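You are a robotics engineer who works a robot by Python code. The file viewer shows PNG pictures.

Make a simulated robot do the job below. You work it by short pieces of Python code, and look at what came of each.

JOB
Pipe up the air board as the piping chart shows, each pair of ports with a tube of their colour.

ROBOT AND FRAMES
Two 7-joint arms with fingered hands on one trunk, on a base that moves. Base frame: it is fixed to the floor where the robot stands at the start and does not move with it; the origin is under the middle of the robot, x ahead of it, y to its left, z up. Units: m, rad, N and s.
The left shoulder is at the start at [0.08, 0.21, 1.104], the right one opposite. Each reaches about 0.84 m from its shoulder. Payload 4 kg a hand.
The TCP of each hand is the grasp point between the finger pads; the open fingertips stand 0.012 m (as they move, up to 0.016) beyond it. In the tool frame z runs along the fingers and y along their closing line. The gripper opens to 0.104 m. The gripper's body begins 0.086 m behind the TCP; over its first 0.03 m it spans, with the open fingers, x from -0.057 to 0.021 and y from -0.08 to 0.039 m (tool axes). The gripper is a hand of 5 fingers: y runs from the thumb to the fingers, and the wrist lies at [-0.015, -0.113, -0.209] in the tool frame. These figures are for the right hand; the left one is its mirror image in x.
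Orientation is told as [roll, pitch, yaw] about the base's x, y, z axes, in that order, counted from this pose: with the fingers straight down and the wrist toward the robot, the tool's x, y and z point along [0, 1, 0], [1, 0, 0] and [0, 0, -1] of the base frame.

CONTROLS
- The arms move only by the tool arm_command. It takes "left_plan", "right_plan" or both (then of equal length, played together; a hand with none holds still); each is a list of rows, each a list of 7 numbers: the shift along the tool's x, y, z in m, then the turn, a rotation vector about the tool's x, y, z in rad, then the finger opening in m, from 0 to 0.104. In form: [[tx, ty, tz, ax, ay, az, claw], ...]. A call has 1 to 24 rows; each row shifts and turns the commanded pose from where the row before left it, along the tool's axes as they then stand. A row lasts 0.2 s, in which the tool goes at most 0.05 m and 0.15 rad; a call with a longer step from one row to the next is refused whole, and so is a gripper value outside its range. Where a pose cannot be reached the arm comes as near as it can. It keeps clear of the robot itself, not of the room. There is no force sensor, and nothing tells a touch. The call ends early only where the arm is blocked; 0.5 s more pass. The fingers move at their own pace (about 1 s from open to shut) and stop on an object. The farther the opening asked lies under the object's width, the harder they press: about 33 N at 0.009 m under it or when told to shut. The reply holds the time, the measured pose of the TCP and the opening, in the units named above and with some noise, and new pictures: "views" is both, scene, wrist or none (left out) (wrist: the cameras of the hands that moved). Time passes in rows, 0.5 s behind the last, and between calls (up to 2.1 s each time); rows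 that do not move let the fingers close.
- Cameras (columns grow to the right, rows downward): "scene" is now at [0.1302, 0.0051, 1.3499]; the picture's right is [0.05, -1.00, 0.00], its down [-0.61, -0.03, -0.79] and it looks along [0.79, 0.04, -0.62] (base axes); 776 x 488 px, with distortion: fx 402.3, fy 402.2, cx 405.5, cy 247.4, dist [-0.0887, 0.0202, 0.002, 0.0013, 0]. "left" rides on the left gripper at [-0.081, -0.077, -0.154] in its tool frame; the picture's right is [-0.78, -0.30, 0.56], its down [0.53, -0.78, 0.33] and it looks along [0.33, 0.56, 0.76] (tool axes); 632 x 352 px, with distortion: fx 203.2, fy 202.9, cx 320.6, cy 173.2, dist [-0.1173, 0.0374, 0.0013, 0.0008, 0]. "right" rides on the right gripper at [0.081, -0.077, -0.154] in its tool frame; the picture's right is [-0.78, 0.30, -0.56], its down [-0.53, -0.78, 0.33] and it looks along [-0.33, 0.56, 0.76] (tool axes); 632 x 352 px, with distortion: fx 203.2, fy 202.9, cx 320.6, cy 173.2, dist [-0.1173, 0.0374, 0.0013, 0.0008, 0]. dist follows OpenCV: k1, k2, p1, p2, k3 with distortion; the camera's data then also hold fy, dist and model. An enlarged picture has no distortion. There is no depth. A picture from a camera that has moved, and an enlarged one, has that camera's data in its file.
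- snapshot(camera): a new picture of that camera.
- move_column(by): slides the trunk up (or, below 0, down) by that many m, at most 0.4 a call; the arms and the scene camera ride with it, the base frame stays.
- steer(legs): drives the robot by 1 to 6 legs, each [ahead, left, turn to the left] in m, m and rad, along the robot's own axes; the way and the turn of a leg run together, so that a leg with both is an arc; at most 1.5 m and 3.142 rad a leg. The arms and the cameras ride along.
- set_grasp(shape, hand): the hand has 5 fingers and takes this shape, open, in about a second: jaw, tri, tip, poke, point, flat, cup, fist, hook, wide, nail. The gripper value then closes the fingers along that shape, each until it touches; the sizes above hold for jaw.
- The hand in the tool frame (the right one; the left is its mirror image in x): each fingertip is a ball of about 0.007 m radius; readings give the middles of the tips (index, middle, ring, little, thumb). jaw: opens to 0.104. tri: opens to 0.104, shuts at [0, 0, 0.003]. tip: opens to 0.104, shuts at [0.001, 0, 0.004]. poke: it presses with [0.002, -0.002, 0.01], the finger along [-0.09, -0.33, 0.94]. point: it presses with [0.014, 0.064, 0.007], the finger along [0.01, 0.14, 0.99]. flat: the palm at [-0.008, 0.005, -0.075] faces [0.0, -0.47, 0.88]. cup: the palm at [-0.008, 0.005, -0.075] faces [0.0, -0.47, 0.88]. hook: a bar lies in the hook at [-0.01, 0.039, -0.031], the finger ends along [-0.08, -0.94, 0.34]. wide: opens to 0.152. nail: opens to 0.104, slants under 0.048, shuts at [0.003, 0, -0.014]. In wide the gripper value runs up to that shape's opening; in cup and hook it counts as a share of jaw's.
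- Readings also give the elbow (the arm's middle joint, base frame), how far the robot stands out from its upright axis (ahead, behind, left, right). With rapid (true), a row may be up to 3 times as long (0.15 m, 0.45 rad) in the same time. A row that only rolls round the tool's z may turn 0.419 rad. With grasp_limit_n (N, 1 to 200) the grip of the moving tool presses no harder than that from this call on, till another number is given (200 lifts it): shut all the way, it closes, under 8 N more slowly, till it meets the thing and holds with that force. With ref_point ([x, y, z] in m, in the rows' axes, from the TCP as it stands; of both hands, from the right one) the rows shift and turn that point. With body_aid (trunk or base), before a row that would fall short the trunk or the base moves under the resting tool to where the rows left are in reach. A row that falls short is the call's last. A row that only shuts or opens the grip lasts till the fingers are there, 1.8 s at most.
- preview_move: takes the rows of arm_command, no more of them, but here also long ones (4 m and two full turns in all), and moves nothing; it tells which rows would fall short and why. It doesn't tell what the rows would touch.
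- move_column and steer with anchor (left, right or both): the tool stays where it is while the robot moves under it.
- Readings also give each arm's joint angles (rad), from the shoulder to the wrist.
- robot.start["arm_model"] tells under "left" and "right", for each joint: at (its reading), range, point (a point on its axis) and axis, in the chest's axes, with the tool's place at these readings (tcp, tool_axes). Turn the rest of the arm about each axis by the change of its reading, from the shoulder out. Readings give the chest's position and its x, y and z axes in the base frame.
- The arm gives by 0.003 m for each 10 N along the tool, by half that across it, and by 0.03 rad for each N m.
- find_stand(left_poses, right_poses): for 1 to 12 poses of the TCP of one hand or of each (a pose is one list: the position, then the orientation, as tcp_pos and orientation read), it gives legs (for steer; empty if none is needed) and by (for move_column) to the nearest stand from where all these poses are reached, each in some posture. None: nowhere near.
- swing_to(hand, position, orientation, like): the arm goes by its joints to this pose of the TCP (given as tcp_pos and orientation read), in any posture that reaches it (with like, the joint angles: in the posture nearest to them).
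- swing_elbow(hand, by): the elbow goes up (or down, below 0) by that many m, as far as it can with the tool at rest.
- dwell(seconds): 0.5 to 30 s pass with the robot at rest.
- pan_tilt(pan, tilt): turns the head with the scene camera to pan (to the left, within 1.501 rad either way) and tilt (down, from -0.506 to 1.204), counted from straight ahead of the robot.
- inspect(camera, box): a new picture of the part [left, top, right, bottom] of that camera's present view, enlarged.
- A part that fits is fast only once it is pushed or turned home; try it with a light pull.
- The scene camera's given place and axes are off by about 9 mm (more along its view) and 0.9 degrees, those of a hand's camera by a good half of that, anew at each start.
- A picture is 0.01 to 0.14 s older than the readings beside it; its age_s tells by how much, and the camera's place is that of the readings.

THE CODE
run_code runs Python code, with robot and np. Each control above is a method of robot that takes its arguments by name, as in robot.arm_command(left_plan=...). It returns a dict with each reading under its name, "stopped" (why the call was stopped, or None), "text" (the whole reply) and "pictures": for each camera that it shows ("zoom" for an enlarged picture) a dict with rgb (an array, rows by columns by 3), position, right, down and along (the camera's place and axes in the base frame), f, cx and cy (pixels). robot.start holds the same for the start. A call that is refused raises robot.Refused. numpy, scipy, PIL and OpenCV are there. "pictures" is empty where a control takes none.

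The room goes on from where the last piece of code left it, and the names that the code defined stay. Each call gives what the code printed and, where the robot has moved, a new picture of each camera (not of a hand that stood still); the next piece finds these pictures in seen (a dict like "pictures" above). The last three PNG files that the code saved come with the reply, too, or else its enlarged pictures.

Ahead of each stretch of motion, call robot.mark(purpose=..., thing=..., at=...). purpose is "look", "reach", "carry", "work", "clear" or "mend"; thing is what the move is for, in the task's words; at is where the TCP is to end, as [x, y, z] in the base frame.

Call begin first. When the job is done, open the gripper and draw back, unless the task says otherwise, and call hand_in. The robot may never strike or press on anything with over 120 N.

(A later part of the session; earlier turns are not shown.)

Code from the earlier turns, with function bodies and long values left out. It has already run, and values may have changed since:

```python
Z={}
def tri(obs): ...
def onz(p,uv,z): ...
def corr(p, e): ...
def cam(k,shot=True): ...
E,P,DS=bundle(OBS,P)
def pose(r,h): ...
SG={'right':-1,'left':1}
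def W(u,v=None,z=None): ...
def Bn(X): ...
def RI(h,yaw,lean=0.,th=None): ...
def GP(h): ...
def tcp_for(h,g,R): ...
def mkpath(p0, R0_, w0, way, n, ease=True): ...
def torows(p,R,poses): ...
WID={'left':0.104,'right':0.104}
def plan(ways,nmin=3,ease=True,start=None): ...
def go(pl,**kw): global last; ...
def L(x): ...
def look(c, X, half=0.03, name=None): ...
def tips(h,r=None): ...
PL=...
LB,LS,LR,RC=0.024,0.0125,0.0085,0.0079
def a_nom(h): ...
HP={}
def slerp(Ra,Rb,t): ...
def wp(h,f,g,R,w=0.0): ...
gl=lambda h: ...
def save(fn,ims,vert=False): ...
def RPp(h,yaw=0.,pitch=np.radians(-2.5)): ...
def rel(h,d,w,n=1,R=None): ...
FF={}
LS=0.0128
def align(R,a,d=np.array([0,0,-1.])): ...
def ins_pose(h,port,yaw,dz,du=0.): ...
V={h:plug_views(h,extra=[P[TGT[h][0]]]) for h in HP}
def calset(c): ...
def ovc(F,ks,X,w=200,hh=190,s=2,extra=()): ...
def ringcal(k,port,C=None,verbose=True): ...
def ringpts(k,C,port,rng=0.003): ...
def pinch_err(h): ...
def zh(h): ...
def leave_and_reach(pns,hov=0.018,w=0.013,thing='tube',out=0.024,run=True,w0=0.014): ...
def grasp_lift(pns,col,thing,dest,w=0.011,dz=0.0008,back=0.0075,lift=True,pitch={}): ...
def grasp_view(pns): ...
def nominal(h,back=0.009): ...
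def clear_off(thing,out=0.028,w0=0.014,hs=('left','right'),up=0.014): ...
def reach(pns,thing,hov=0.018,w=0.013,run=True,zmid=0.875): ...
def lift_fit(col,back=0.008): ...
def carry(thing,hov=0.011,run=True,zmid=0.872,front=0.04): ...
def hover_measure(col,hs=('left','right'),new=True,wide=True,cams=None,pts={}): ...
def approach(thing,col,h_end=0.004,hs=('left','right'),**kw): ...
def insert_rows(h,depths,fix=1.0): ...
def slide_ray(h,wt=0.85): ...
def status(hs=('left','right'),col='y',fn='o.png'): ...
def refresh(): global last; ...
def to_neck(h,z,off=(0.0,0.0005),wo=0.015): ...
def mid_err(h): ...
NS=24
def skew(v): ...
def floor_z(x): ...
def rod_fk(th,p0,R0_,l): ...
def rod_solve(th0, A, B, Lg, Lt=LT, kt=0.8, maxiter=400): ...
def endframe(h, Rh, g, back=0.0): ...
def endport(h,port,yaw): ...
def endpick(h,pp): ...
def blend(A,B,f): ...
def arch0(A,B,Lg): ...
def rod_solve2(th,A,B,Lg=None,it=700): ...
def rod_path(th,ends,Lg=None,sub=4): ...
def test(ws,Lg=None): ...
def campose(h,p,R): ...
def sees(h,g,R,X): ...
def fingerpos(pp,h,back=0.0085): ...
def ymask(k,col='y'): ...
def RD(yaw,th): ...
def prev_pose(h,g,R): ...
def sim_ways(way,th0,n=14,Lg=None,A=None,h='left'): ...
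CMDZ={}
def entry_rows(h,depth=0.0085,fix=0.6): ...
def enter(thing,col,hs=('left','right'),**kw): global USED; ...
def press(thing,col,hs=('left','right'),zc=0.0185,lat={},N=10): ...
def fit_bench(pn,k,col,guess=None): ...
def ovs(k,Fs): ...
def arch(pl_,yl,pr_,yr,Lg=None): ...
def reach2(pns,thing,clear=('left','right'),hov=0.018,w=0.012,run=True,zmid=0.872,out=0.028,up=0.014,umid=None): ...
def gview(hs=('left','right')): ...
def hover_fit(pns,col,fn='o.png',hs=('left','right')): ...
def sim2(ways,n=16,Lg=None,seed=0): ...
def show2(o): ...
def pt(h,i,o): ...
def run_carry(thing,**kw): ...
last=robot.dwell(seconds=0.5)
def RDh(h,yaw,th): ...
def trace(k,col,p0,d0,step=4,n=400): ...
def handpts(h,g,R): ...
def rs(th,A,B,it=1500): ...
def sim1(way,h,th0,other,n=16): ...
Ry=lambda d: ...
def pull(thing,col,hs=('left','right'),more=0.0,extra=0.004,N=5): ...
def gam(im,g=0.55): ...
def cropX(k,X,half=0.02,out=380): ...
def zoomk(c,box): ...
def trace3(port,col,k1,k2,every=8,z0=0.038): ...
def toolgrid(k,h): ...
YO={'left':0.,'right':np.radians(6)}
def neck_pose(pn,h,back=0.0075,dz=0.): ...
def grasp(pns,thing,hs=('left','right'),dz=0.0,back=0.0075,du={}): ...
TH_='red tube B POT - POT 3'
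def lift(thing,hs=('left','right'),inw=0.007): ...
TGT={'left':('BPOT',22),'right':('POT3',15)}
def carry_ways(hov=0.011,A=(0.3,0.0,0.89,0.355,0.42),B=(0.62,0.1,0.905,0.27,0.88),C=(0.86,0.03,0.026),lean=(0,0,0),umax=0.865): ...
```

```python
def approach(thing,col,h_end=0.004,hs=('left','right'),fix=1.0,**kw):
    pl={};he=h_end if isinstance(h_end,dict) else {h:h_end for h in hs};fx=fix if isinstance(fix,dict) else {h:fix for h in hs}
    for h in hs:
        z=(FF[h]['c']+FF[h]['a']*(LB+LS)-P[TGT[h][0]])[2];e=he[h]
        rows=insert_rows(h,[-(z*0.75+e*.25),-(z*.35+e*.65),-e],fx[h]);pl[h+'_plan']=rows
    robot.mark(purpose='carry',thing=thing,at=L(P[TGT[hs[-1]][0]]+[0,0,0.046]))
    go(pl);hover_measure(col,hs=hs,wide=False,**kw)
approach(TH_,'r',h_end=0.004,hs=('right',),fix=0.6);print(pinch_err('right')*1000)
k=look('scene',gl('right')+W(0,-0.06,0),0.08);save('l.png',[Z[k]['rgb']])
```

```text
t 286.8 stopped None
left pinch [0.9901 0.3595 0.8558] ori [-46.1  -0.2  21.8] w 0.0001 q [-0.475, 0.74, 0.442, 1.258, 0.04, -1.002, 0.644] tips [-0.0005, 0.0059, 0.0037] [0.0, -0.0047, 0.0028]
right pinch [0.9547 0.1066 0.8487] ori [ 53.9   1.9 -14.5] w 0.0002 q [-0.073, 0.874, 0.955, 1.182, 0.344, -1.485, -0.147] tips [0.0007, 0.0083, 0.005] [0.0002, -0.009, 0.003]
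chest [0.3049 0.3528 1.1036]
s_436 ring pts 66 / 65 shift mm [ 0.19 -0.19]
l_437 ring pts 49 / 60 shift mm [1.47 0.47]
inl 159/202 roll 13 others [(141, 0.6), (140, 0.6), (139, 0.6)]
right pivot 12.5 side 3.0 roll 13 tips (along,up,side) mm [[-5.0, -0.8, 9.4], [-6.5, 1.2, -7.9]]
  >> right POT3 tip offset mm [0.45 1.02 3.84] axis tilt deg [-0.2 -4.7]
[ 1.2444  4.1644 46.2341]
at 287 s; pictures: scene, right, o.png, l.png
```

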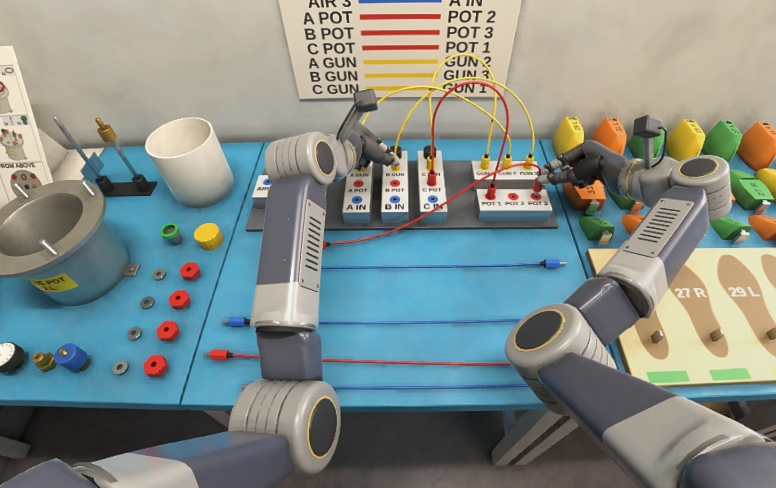

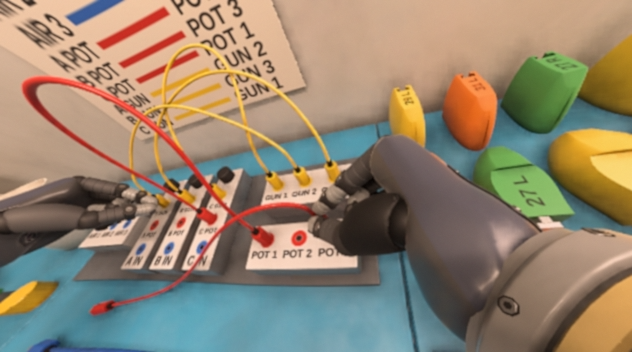

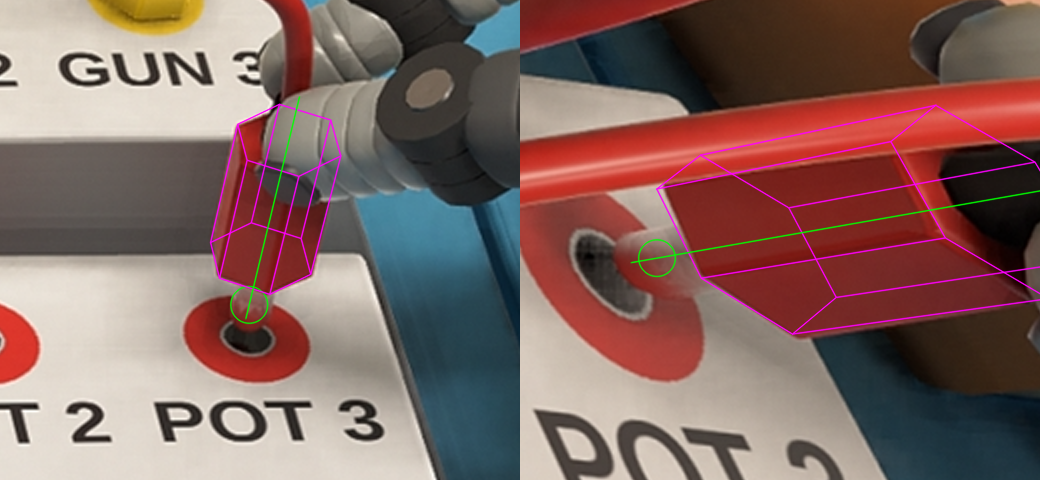

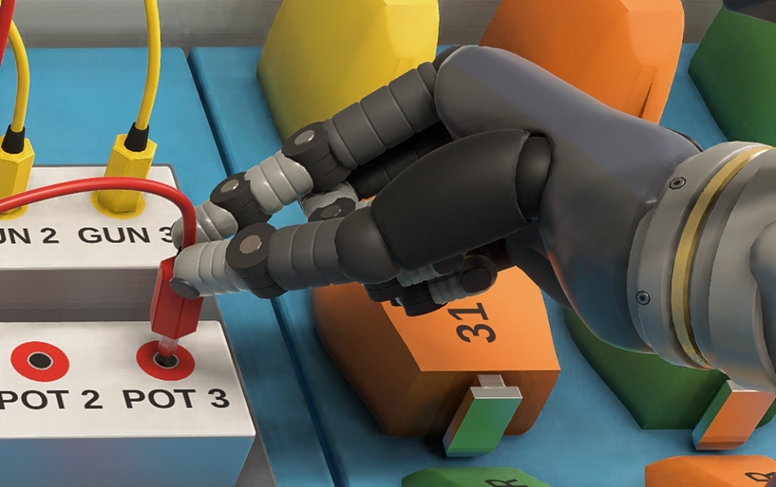

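```python
ka=look('left',W(0.95,-0.005,0.79),0.05)
save('o.png',[Z[k]['rgb'],Z[ka]['rgb'],Z['l_398']['rgb']],vert=True);print(k,ka)
p,R=pose(last,'right');print([Bn(p+R@np.array(q)).round(3) for q in last['right_fingertips']])
```

```text
s_438 l_439
[array([0.963, 0.106, 0.848]), array([0.939, 0.057, 0.876]), array([0.932, 0.043, 0.865]), array([0.93 , 0.032, 0.861]), array([0.946, 0.108, 0.849])]
at 287 s; pictures: o.png
```

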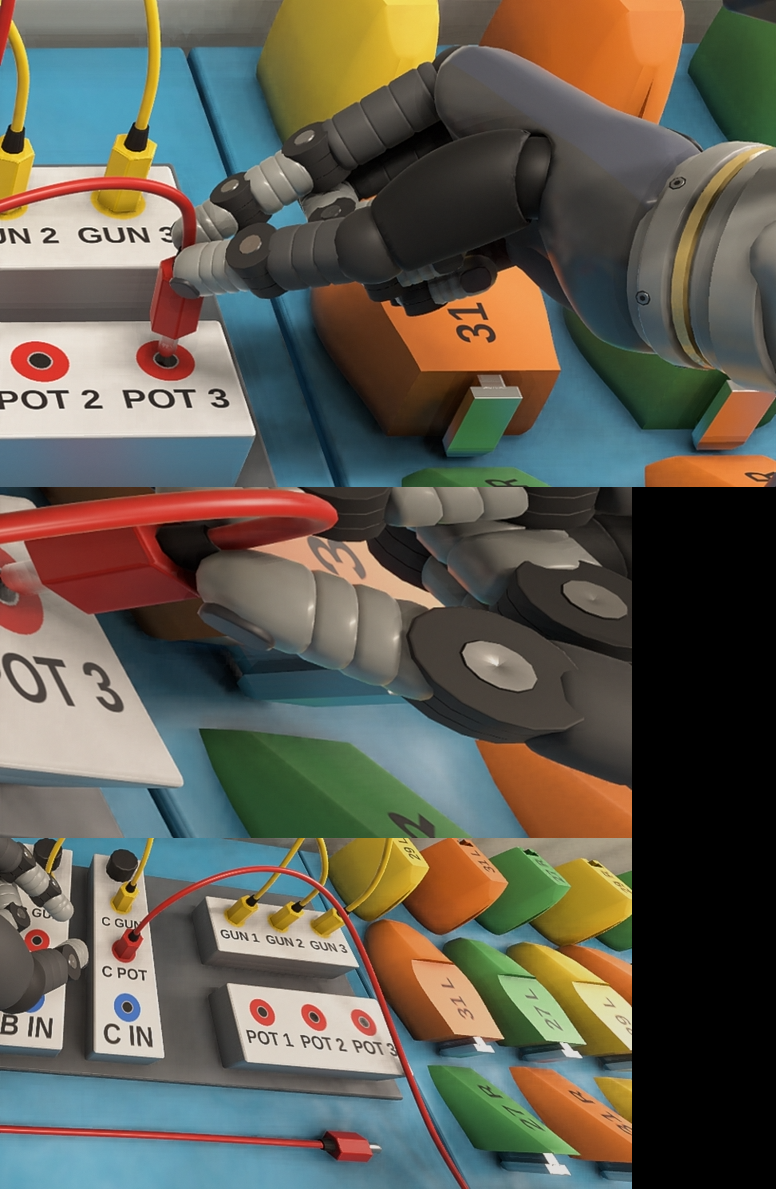

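```python
for a_,b_ in (((418,371),(455,198)),((559,371),(503,202))):
    X,e=tri([(cam('s_438'),a_),(cam('l_398'),b_)]);print(Bn(X),e)
def entry_rows(h,depth=0.0075,fix=0.5):
    p,R=pose(last,h);F=FF[h];t=F['c']+F['a']*(LB+LS);port=P[TGT[h][0]];z=(t-port)[2]
    R1=slerp(R,align(R,HP[h][1]),fix);tt=R.T@(t-p);a1=R1@(R.T@F['a'])
    up=a1*[1,1,0]*(LB+LS+0.006)*0.9      # shift of the pinch that stands the plug upright once its tip is in the hole
    poses=[(port+[0,0,d]-R1@tt+up*f,R1,0.) for d,f in ((min(z,0.004)*0.6,0),(0.0,0),(-depth*0.5,0.4),(-depth,1.0))]
    ti,tb=tips(h);m=R.T@((ti+tb)/2-p);g=poses[-1][0]+R1@m-port;CMDZ[h]=g[2]
    print(h,'commanded pinch-port mm',(Bn(g)*1000).round(1),'uprighting',(Bn(up)*1000).round(1))
    return torows(p,R,poses)
print(np.round(entry_rows('right',fix=0.3),4))
```

```text
[0.9524 0.0167 0.7956] [0.0005, 0.0005]
[ 0.9536 -0.0319  0.7938] [0.0005, 0.0005]
right commanded pinch-port mm [ 0.7 -0.1 35. ] uprighting [-0.1 -2.2  0. ]
[[-0.0025  0.0001 -0.0008  0.0038  0.0242  0.0038  0.    ]
 [-0.0019  0.0001  0.0013  0.      0.      0.      0.    ]
 [-0.0036  0.0003  0.0014  0.      0.      0.      0.    ]
 [-0.0038  0.0004  0.0011  0.      0.      0.      0.    ]]
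at 287 s; pictures: none, as the robot has not moved
```

```python
enter(TH_,'r',('right',),fix=0.5)
```

```text
right commanded pinch-port mm [ 0.7 -0.2 35. ] uprighting [-0.1 -1.6  0. ]
t 288.1 stopped None
left pinch [0.99   0.3596 0.8557] ori [-46.1  -0.2  21.8] w 0.0001 q [-0.475, 0.74, 0.442, 1.257, 0.04, -1.0, 0.644] tips [-0.0005, 0.0059, 0.0037] [0.0, -0.0047, 0.0028]
right pinch [0.9525 0.1012 0.8378] ori [ 56.4   2.6 -14.5] w 0.0002 q [-0.045, 0.867, 0.977, 1.129, 0.379, -1.478, -0.169] tips [0.0013, 0.0075, 0.0052] [0.0002, -0.009, 0.003]
chest [0.3046 0.3528 1.1036]
right pinch-port (read) mm [-1.2 -0.9 35.5]
inl 173/201 roll 12 others [(171, 0.1), (161, 3.1), (158, 0.4)]
  >> POT3 gap mm 7.0 top leans (u,v) deg [-1.1  2. ] tip off [ 0.3 -0.2]
at 288 s; pictures: scene, right, o.png
```

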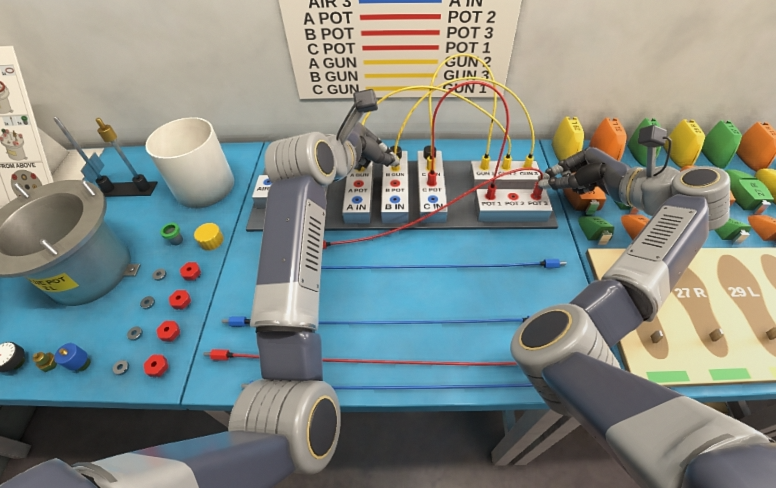

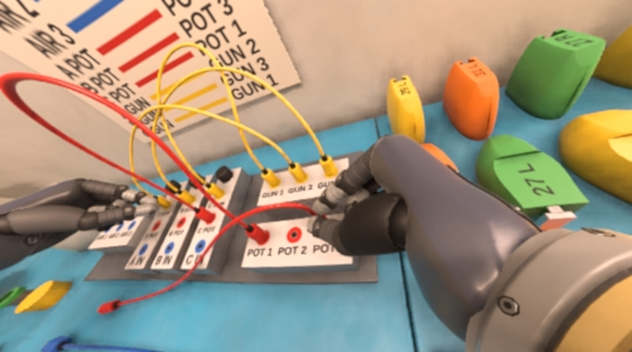

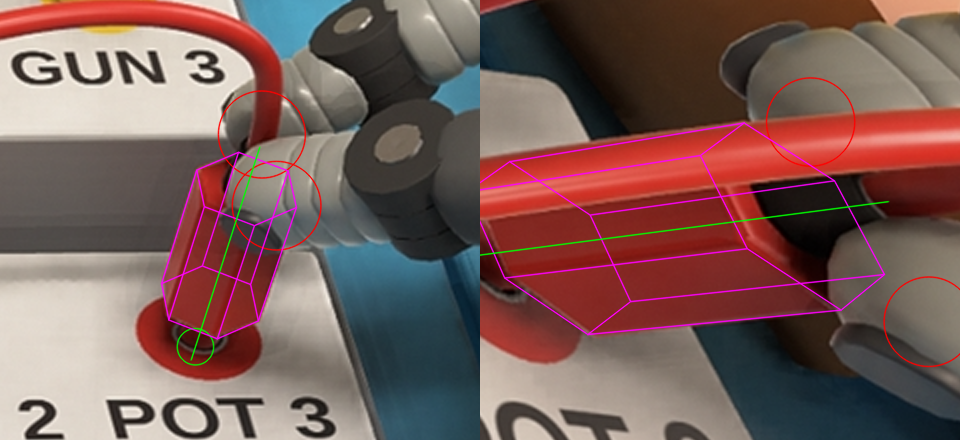

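```python
press(TH_,'r',('right',),zc=0.0165,lat={'right':(0.0006,-0.0008)})
def rawview(hs,fn='l.png'):
    ims=[]
    for h in hs:
        X=P[TGT[h][0]]+[0,0,0.012];ims.append(np.concatenate([gam(cropX(k,X,0.022 if k[0]=='s' else 0.028,400)) for k in V[h]],1))
    save(fn,ims,vert=True)
rawview(('right',))
```

```text
t 289.6 stopped None
left pinch [0.9892 0.3599 0.8555] ori [-46.1  -0.2  21.8] w 0.0001 q [-0.473, 0.742, 0.442, 1.251, 0.04, -0.998, 0.642] tips [-0.0005, 0.0059, 0.0037] [0.0, -0.0047, 0.0028]
right pinch [0.9561 0.0976 0.8279] ori [ 56.7   2.1 -14.5] w 0.0002 q [-0.031, 0.859, 0.979, 1.093, 0.396, -1.447, -0.201] tips [0.0013, 0.0075, 0.0052] [0.0043, -0.0099, 0.0039]
chest [0.3031 0.3531 1.1037]
right pinch-port (read) mm [ 2.3 -2.9 27.1]
inl 142/175 roll 6 others [(130, 0.7), (126, 1.0), (109, 0.7)]
  >> POT3 gap mm -0.2 top leans (u,v) deg [3.6 0.3] tip off [-0.6  0.2]
at 290 s; pictures: scene, right, o.png, l.png
```

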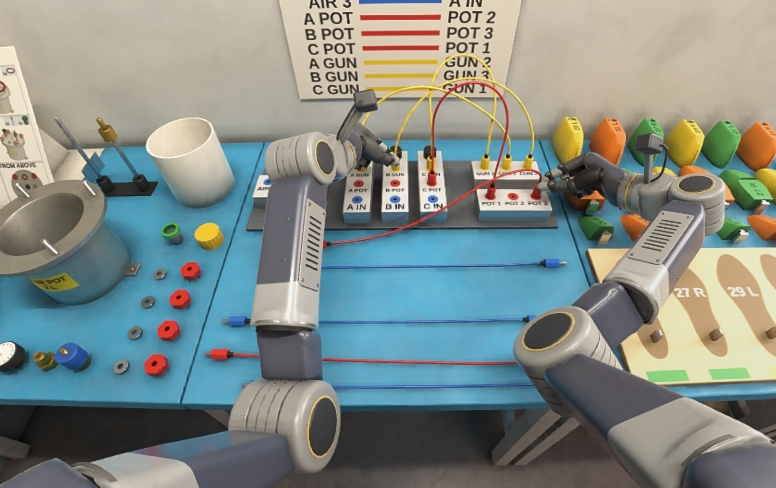

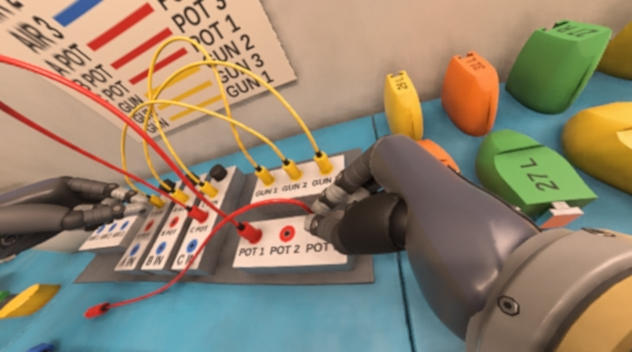

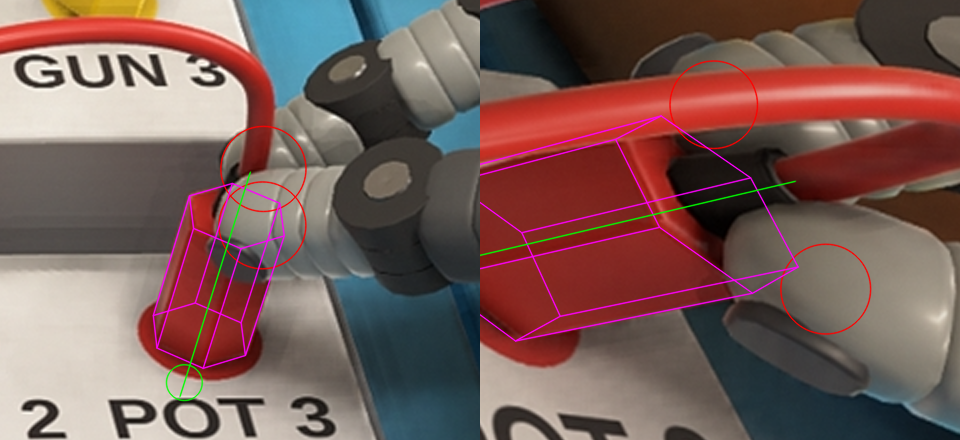

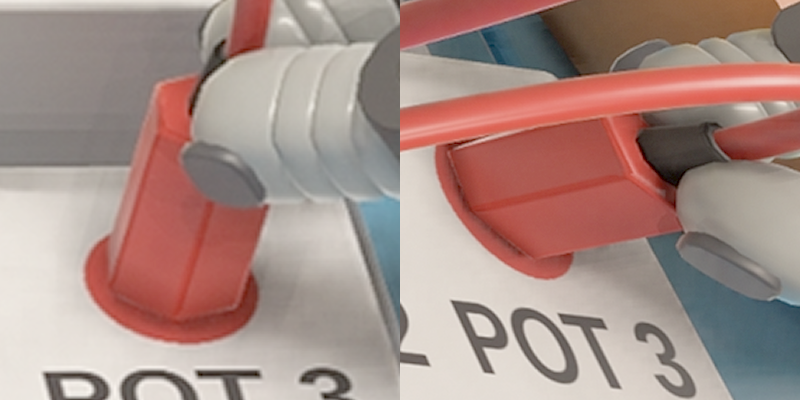

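```python
pl={'right_plan':rel('right',[-0.0025,0.0012,-0.001],0.0,2)+[[0,0,0,0,0,0,0.0]]+rel('right',[0,0.0008,0.012],0.0,2)+rel('right',[0,0,0.004],0.0,2)}
robot.mark(purpose='work',thing=TH_+', press home and light pull',at=L(P['POT3']+[0,0,0.033]))
go(pl,grasp_limit_n=6);status(('right',),col='r');rawview(('right',))
```

```text
t 291.3 stopped None
left pinch [0.9905 0.3591 0.8562] ori [-46.   -0.2  21.9] w 0.0001 q [-0.475, 0.74, 0.442, 1.258, 0.04, -1.002, 0.642] tips [-0.0005, 0.0059, 0.0037] [0.0, -0.0047, 0.0028]
right pinch [0.9528 0.1006 0.8323] ori [ 56.    2.8 -14.5] w 0.0002 q [-0.049, 0.855, 0.972, 1.134, 0.382, -1.471, -0.169] tips [0.0013, 0.0075, 0.0052] [-0.0009, -0.0057, 0.0034]
chest [0.3064 0.3515 1.1033]
right pinch-port (read) mm [ 0.6 -2.1 29.3]
inl 145/182 roll 1 others [(139, 0.2), (131, 0.4), (125, 0.5)]
  >> POT3 gap mm 0.1 top leans (u,v) deg [-0.1  2.7] tip off [-0.3 -0.7]
at 291 s; pictures: scene, right, o.png, l.png
```

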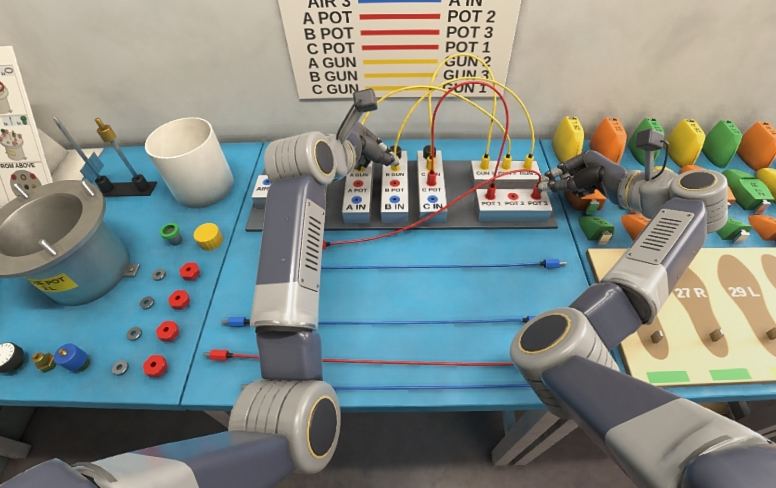

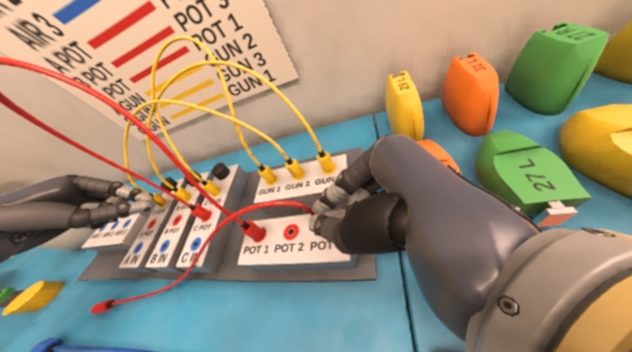

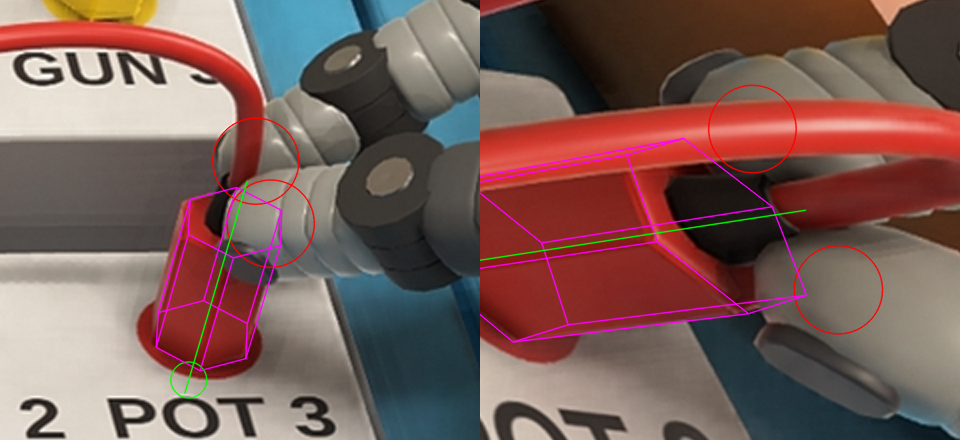

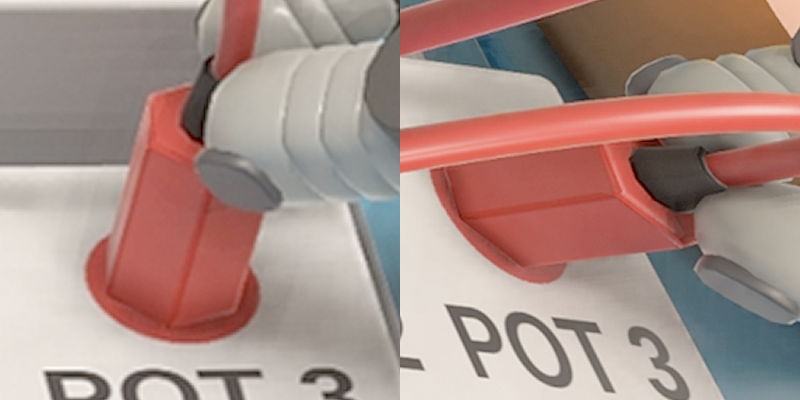

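```python
fr=robot.snapshot(camera='right')['pictures']['right'];Cr=corr(fr,E['r']);c0=onz(Cr,np.array([110,304.]),0.7675);print(Bn(c0))
ka=look('right',c0+W(0,0.01,0),0.04);kb=look('scene',c0+W(0,-0.02,0),0.05);print(ka,kb)
save('o.png',[Z[ka]['rgb'],Z[kb]['rgb']],vert=True)
```

```text
[0.874  0.479  0.7675]
r_446 s_447
at 291 s; pictures: o.png
```

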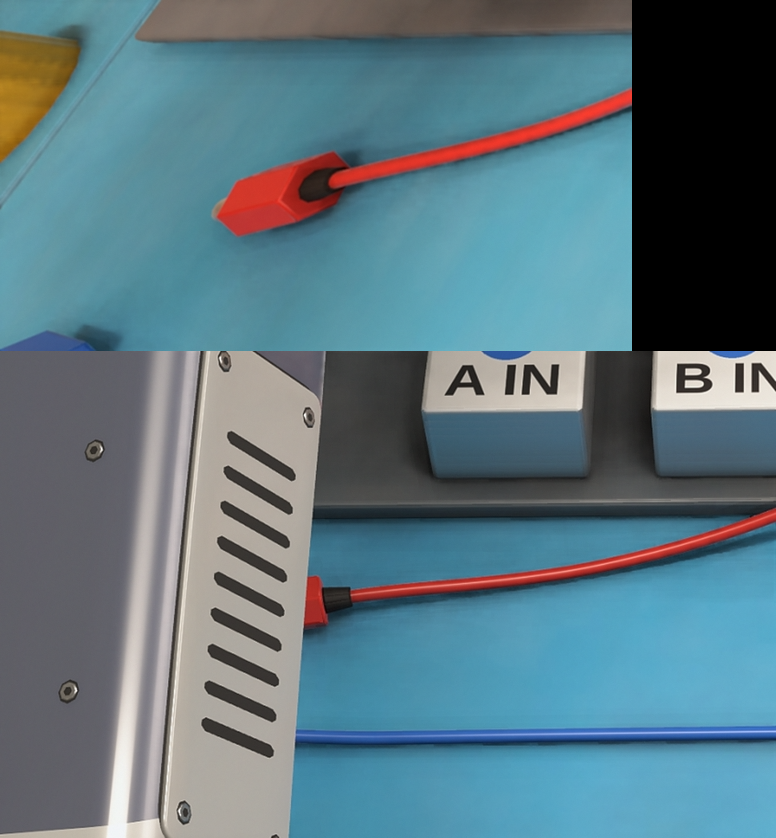

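```python
c0=onz(cam(kb),np.array([324,249.]),0.7675);j0=onz(cam(kb),np.array([430,237.]),0.7655);print(Bn(c0),Bn(j0))
PL['LX']=np.r_[Bn(c0),-0.08];PNS={'left':'LX'};YO['left']=np.radians(-2)
g,Re=neck_pose('LX','left',0.0085);Rl=pose(last,'left')[1];g0=gl('left');mid=Bn(g0*0.42+g*0.58);mid[2]=0.862;mid[1]+=0.012;mid[0]=0.905
Rr=pose(last,'right')[1];gr=gl('right');d=-zh('right')*0.028+[0,0,0.014];Rw=RI('right',np.radians(18))
ways={'left':[wp('left',0.56,W(mid),slerp(Rl,Re,0.58),0.011),wp('left',1.0,g+[0,0,0.018],Re,0.011)],
      'right':[wp('right',0.06,gr,Rr,0.012),wp('right',0.45,gr+d,slerp(Rr,Rw,0.3),0.012),wp('right',1.0,W(0.915,0.085,0.868),Rw,0.012)]}
pl=plan(ways,nmin=14)
for k_,w_ in (('left_plan',0.011),('right_plan',0.012)):
    for r_ in pl[k_]: r_[6]=w_
t=robot.preview_move(**pl)['text'];print(len(pl['left_plan']),t[:t.find('left fingertips')])
if t.startswith('every'):
    robot.mark(purpose='mend',thing=TH_+' (dropped plug)',at=L(ways['left'][-1][1]));go(pl,grasp_limit_n=5);hover_fit(PNS,'r',hs=('left',))
```

```text
[0.8729 0.4789 0.7675] [0.8787 0.4485 0.7655]
15 every row is in reach

t 294.8 stopped None
left pinch [0.8732 0.4688 0.7856] ori [44.1 -0.8  2.8] w 0.0117 q [-0.476, 0.637, -0.134, 1.201, -0.866, -1.573, 0.253] tips [-0.0012, 0.0135, 0.0039] [0.0004, -0.0128, 0.0027]
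right pinch [0.9138 0.0865 0.8695] ori [ 46.2   0.1 -18. ] w 0.012 q [-0.131, 0.805, 0.932, 1.457, 0.284, -1.581, -0.101] tips [0.0006, 0.0132, 0.0034] [-0.0001, -0.0144, 0.0035]
chest [0.3054 0.3512 1.104 ]
inl 82/83 roll 6 others [(76, 0.0), (76, 0.0), (76, 0.0)]
inl 33/40 roll 1 others [(27, 0.6), (21, 0.5), (21, 4.0)]
LX [ 0.873   0.4792  0.7663 -0.1774] scene [0.8733 0.4793 0.7675] slide 0.997
at 295 s; pictures: scene, right, left, o.png
```

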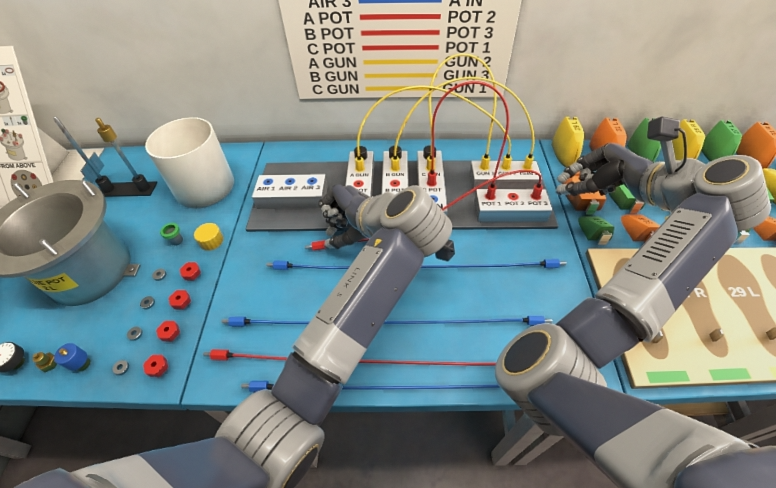

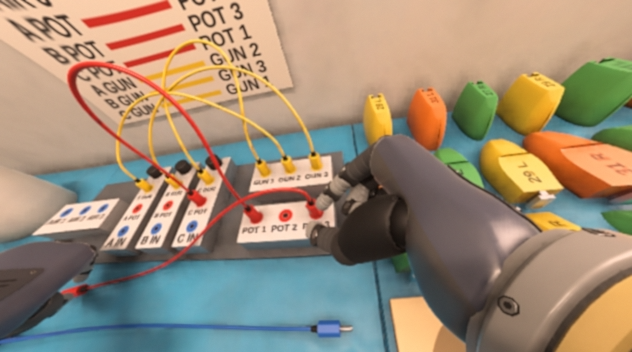

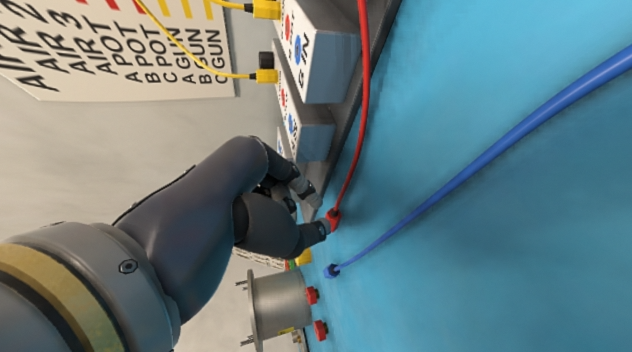

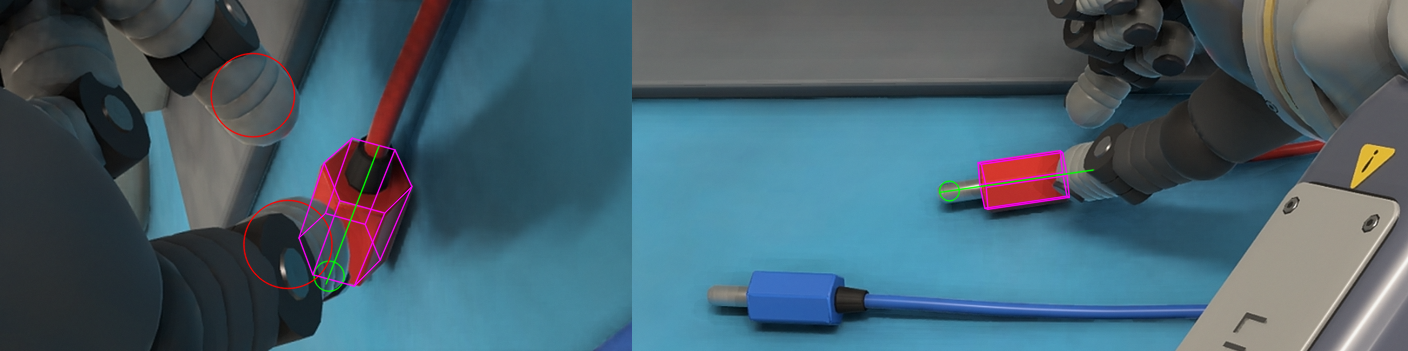

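```python
ZC={'left':0.7674,'right':0.7680}
def grasp(pns,thing,hs=('left','right'),back=0.008,du={},zc={}):
    pl={};gs={}
    for h in hs:
        pp=PL[pns[h]];side=SG[h];R=RPp(h,-side*pp[3]+YO[h],np.radians(-1));w=WID[h]
        g=fingerpos(pp,h,back)+W(du.get(h,0),0,0);g[2]=zc.get(h,ZC[h]);gs[h]=g
        p,R0c=pose(last,h)
        ps=mkpath(p,R0c,w,[wp(h,0.45,g+[0,0,0.011],slerp(R0c,R,0.9),w),wp(h,1.0,g+[0,0,0.0018],R,w)],4)
        ps+=[(ps[-1][0],R,0.005),(tcp_for(h,g,R),R,0.005),(tcp_for(h,g,R),R,0.0),(tcp_for(h,g,R),R,0.0)]
        rows=torows(p,R0c,ps)
        for i in (4,6,7): rows[i][:6]=[0.]*6
        pl[h+'_plan']=rows
    robot.mark(purpose='reach',thing=thing,at=L(gs[hs[-1]]))
    r=go(pl,grasp_limit_n=5)
    for h in gs: print(h,'off target mm',(Bn(gl(h)-gs[h])*1000).round(1),'tips apart',round(np.linalg.norm(np.subtract(*tips(h)))*1000,1),'w',last[h+'_gripper_width'])
    gview(hs)
YO['left']=np.radians(-4)
grasp(PNS,TH_,hs=('left',))
```

```text
t 297.0 stopped None
left pinch [0.8746 0.472  0.7672] ori [44.2 -1.4  5.9] w 0.0085 q [-0.478, 0.649, -0.131, 1.119, -0.885, -1.564, 0.339] tips [-0.001, 0.0075, 0.0032] [-0.0008, -0.0086, 0.0014]
right pinch [0.9123 0.0859 0.8686] ori [ 46.4   0.  -18. ] w 0.012 q [-0.127, 0.806, 0.932, 1.456, 0.284, -1.581, -0.103] tips [0.0006, 0.0132, 0.0034] [-0.0001, -0.0144, 0.0035]
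chest [0.3049 0.3511 1.104 ]
left off target mm [ 0.1  0.7 -0.2] tips apart 16.2 w 0.0085
at 297 s; pictures: scene, left, o.png
```

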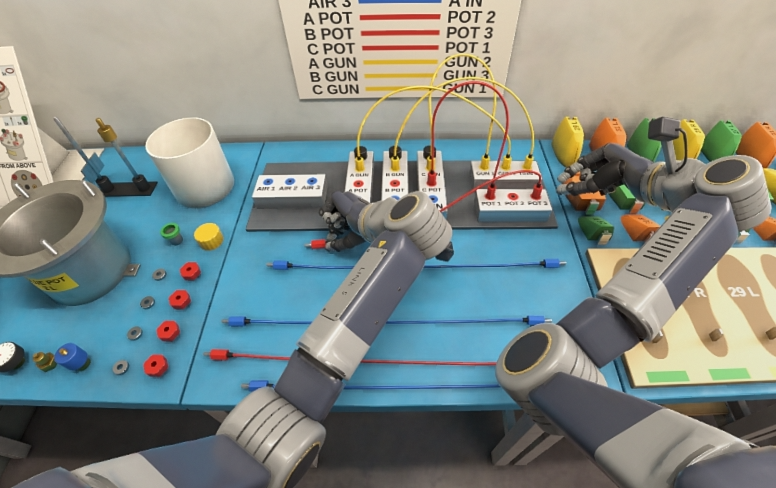

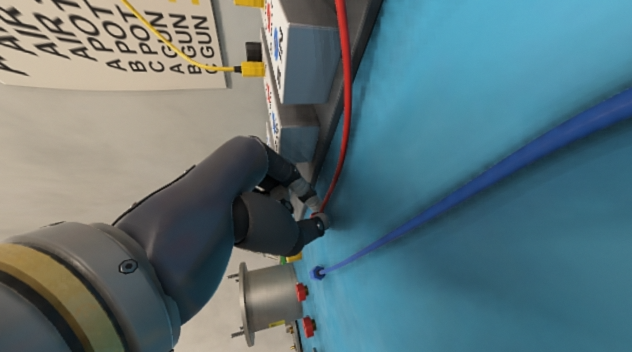

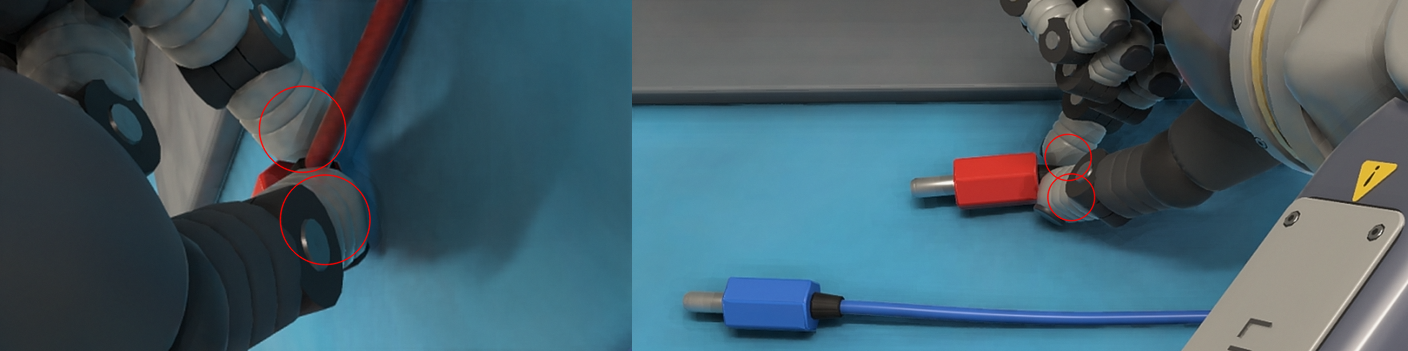

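```python
robot.mark(purpose='mend',thing=TH_+' (grip anew)',at=L(np.array(last['left_tcp_pos'])))
go({'left_plan':[[0,0,0,0,0,0,0.012]]+rel('left',[0,0,0.0012],0.012)+[[0,0,0,0,0,0,0.012],[0,0,0,0,0,0,0.0],[0,0,0,0,0,0,0.0]]})
print(round(np.linalg.norm(np.subtract(*tips('left')))*1000,1));gview(('left',))
```

```text
t 298.6 stopped None
left pinch [0.8753 0.4726 0.7698] ori [44.1 -1.3  5.7] w 0.0 q [-0.478, 0.649, -0.131, 1.121, -0.885, -1.564, 0.337] tips [-0.0007, 0.0084, 0.0049] [0.0, -0.0081, 0.0047]
right pinch [0.9125 0.086  0.8686] ori [ 46.4   0.  -18. ] w 0.012 q [-0.127, 0.806, 0.932, 1.456, 0.284, -1.581, -0.101] tips [0.0006, 0.0132, 0.0034] [-0.0001, -0.0144, 0.0035]
chest [0.3051 0.3512 1.104 ]
16.5
at 299 s; pictures: scene, left, o.png
```

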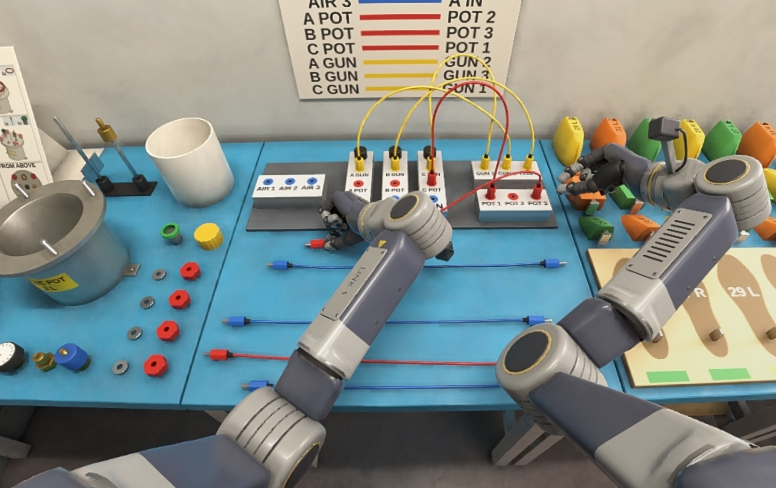

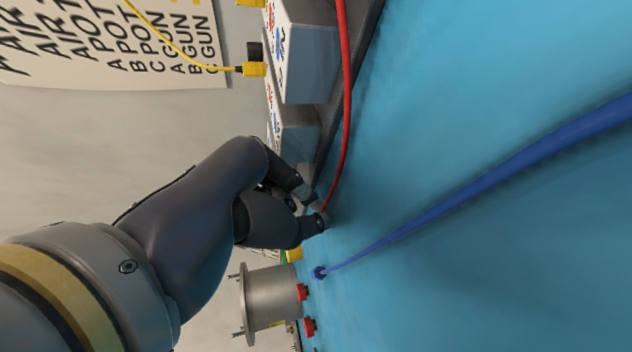

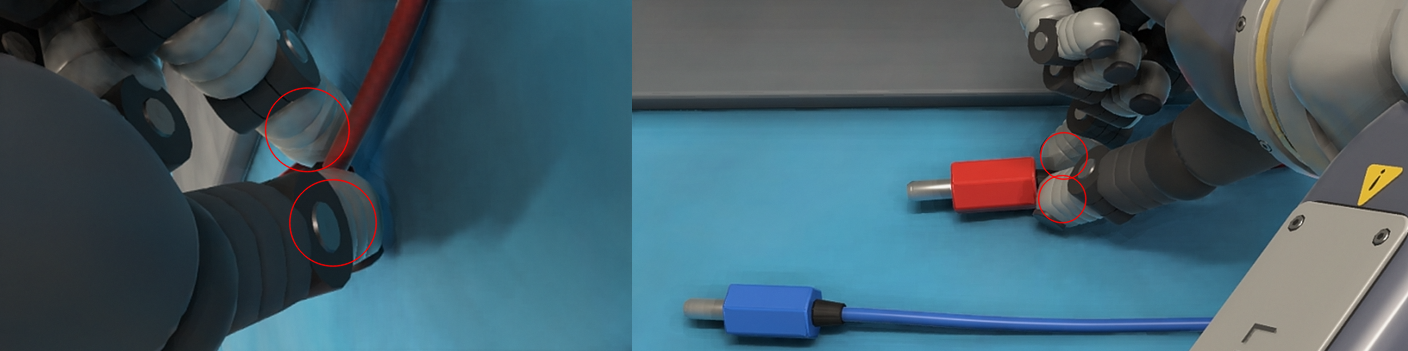

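```python
lift(TH_,hs=('left',),inw=0.008)
nominal('left',0.0065)
A3=endport('right','POT3',15);Rc=pose(last,'left')[1];Bn_=endframe('left',Rc,Bn(gl('left')),back=0.002)
th=np.zeros((NS+1,3));A0=endpick('right',[0.877,0.12,0.79,0]);B0=endpick('left',[0.877,0.12+0.418+2*LR,0.79,0])
for f in np.linspace(0.1,1,12): th,x,_=rs(th,blend(A0,A3,f),blend(B0,Bn_,f))
th_l=th;print(x[::3].round(3))
p1,R1=ins_pose('left','BPOT',22,0.012)
for ws in ([(0.45,(0.865,0.42,0.88),0.6),(0.8,(0.945,0.37,0.888),1.0)],[(0.45,(0.87,0.43,0.895),0.55),(0.8,(0.95,0.372,0.89),0.97)]):
    print(ws);sim1([wp('left',f,W(g),slerp(Rc,R1,r)) for f,g,r in ws]+[(1.0,p1,R1,0.)],'left',th_l,A3)
```

```text
t 299.8 stopped None
left pinch [0.8755 0.4653 0.79  ] ori [44.1 -1.2  5.9] w 0.0 q [-0.49, 0.686, -0.131, 1.14, -0.881, -1.609, 0.3] tips [-0.0008, 0.0067, 0.0048] [0.0, -0.0088, 0.0036]
right pinch [0.9126 0.0859 0.8686] ori [ 46.4   0.  -18. ] w 0.012 q [-0.129, 0.806, 0.932, 1.456, 0.284, -1.581, -0.101] tips [0.0006, 0.0132, 0.0034] [-0.0001, -0.0144, 0.0035]
chest [0.3054 0.3512 1.104 ]
[15.6] span 0.38921288422419253
[[0.953 0.103 0.835]
 [0.949 0.129 0.877]
 [0.939 0.179 0.884]
 [0.928 0.226 0.864]
 [0.917 0.269 0.836]
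 [0.906 0.313 0.811]
 [0.894 0.361 0.795]
 [0.883 0.412 0.789]
 [0.876 0.463 0.79 ]]
[(0.45, (0.865, 0.42, 0.88), 0.6), (0.8, (0.945, 0.37, 0.888), 1.0)]
   bend  -3  -4  -4  -4  -5  -6  -7  -8  -8  -9  -9  -9  -8  -7  -6  -6
   side   1   1   1   0   0   0   0  -1  -1  -1  -2  -3  -3  -3  -3  -3
  twist   1   1   1   1   1   1   1   1   1   1   0   0   0   0  -1  -1
  mid u  92  92  91  91  91  91  91  91  92  93  94  94  95  96  96  97
  mid v  26  26  26  25  25  24  24  24  23  23  22  22  22  22  22  22
  mid z  86  89  91  93  94  95  96  96  97  98  98  99  99  99  99  98
  max u  95  95  95  95  95  95  95  95  95  95  95  95  95  96  97  99
  clear   8   8   9   9  10  10  11  11  11  12  12  12  11  11  11  10
[(0.45, (0.87, 0.43, 0.895), 0.55), (0.8, (0.95, 0.372, 0.89), 0.97)]
   bend  -4  -4  -4  -5  -6  -7  -8  -8  -9  -9  -9  -8  -8  -7  -6  -6
   side   1   1   1   0   0   0   0  -1  -1  -1  -2  -3  -3  -3  -3  -3
  twist   1   1   1   1   1   1   1   1   1   1   0   0   0   0  -1  -1
  mid u  92  92  92  92  92  92  92  92  92  93  94  95  96  96  97  97
  mid v  27  26  26  25  25  24  24  24  23  23  22  22  22  22  22  22
  mid z  86  89  91  93  94  95  96  96  97  98  98  99  99  99  99  98
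  max u  95  95  95  95  95  95  95  95  95  95  95  95  96  97  98  99
  clear   8   8   9   9  10  10  11  11  11  12  12  12  11  11  11  10
at 300 s; pictures: scene, left, o.png
```

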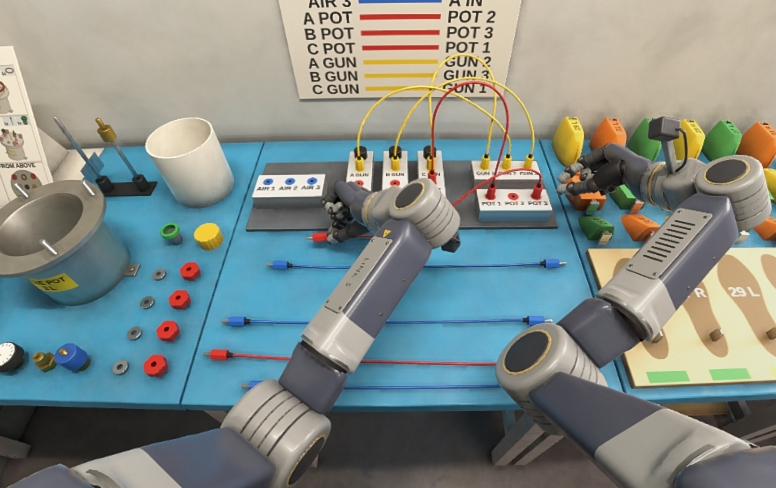

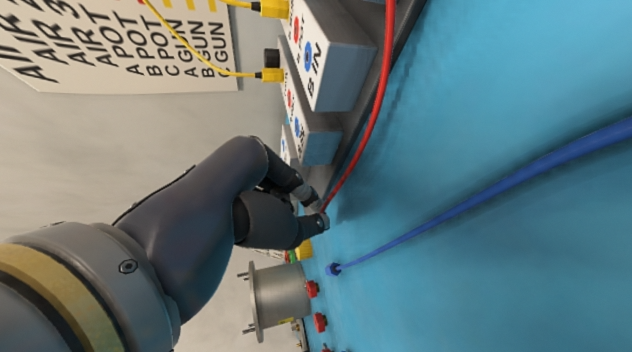

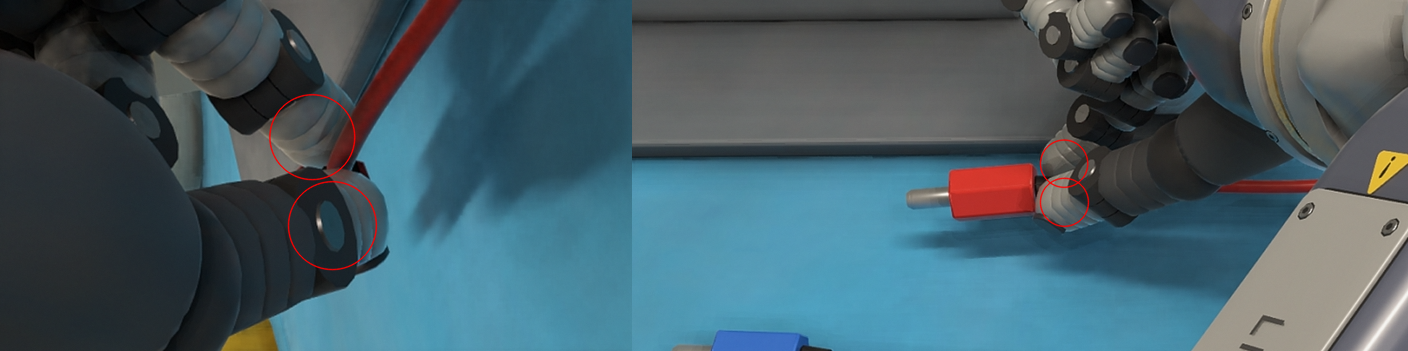

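```python
ws=[(0.47,(0.87,0.42,0.875),0.58),(0.8,(0.948,0.37,0.885),0.98)]
way=[wp('left',f,W(g),slerp(Rc,R1,r)) for f,g,r in ws]+[(1.0,p1,R1,0.)]
pl=plan({'left':way},nmin=19);t=robot.preview_move(**pl)['text'];print(len(pl['left_plan']),t[:t.find('left fingertips')])
if t.startswith('every'):
    robot.mark(purpose='carry',thing=TH_,at=L(p1));go(pl);hover_measure('r',hs=('left',))
```

```text
21 every row is in reach

t 304.3 stopped None
left pinch [0.9877 0.3616 0.8579] ori [-46.3   0.2  22. ] w 0.0 q [-0.471, 0.74, 0.442, 1.271, 0.047, -1.019, 0.648] tips [-0.0008, 0.0067, 0.0048] [0.0, -0.0088, 0.0036]
right pinch [0.9126 0.086  0.8686] ori [ 46.4   0.  -18. ] w 0.012 q [-0.129, 0.806, 0.932, 1.457, 0.284, -1.581, -0.101] tips [0.0006, 0.0132, 0.0034] [-0.0001, -0.0144, 0.0035]
chest [0.3057 0.3514 1.1038]
s_456 ring pts 74 / 72 shift mm [-0.09 -0.26]
r_457 ring pts 43 / 72 shift mm [-4.67 -0.48]
inl 177/192 roll 6 others [(177, 0.0), (176, 0.0), (175, 0.0)]
left pivot 0.9 side 0.9 roll 6 tips (along,up,side) mm [[-5.9, 2.3, 7.8], [-6.3, 3.8, -7.7]]
  >> left BPOT tip offset mm [-0.93 -0.15 12.29] axis tilt deg [0.4 0.8]
at 304 s; pictures: scene, left, o.png
```

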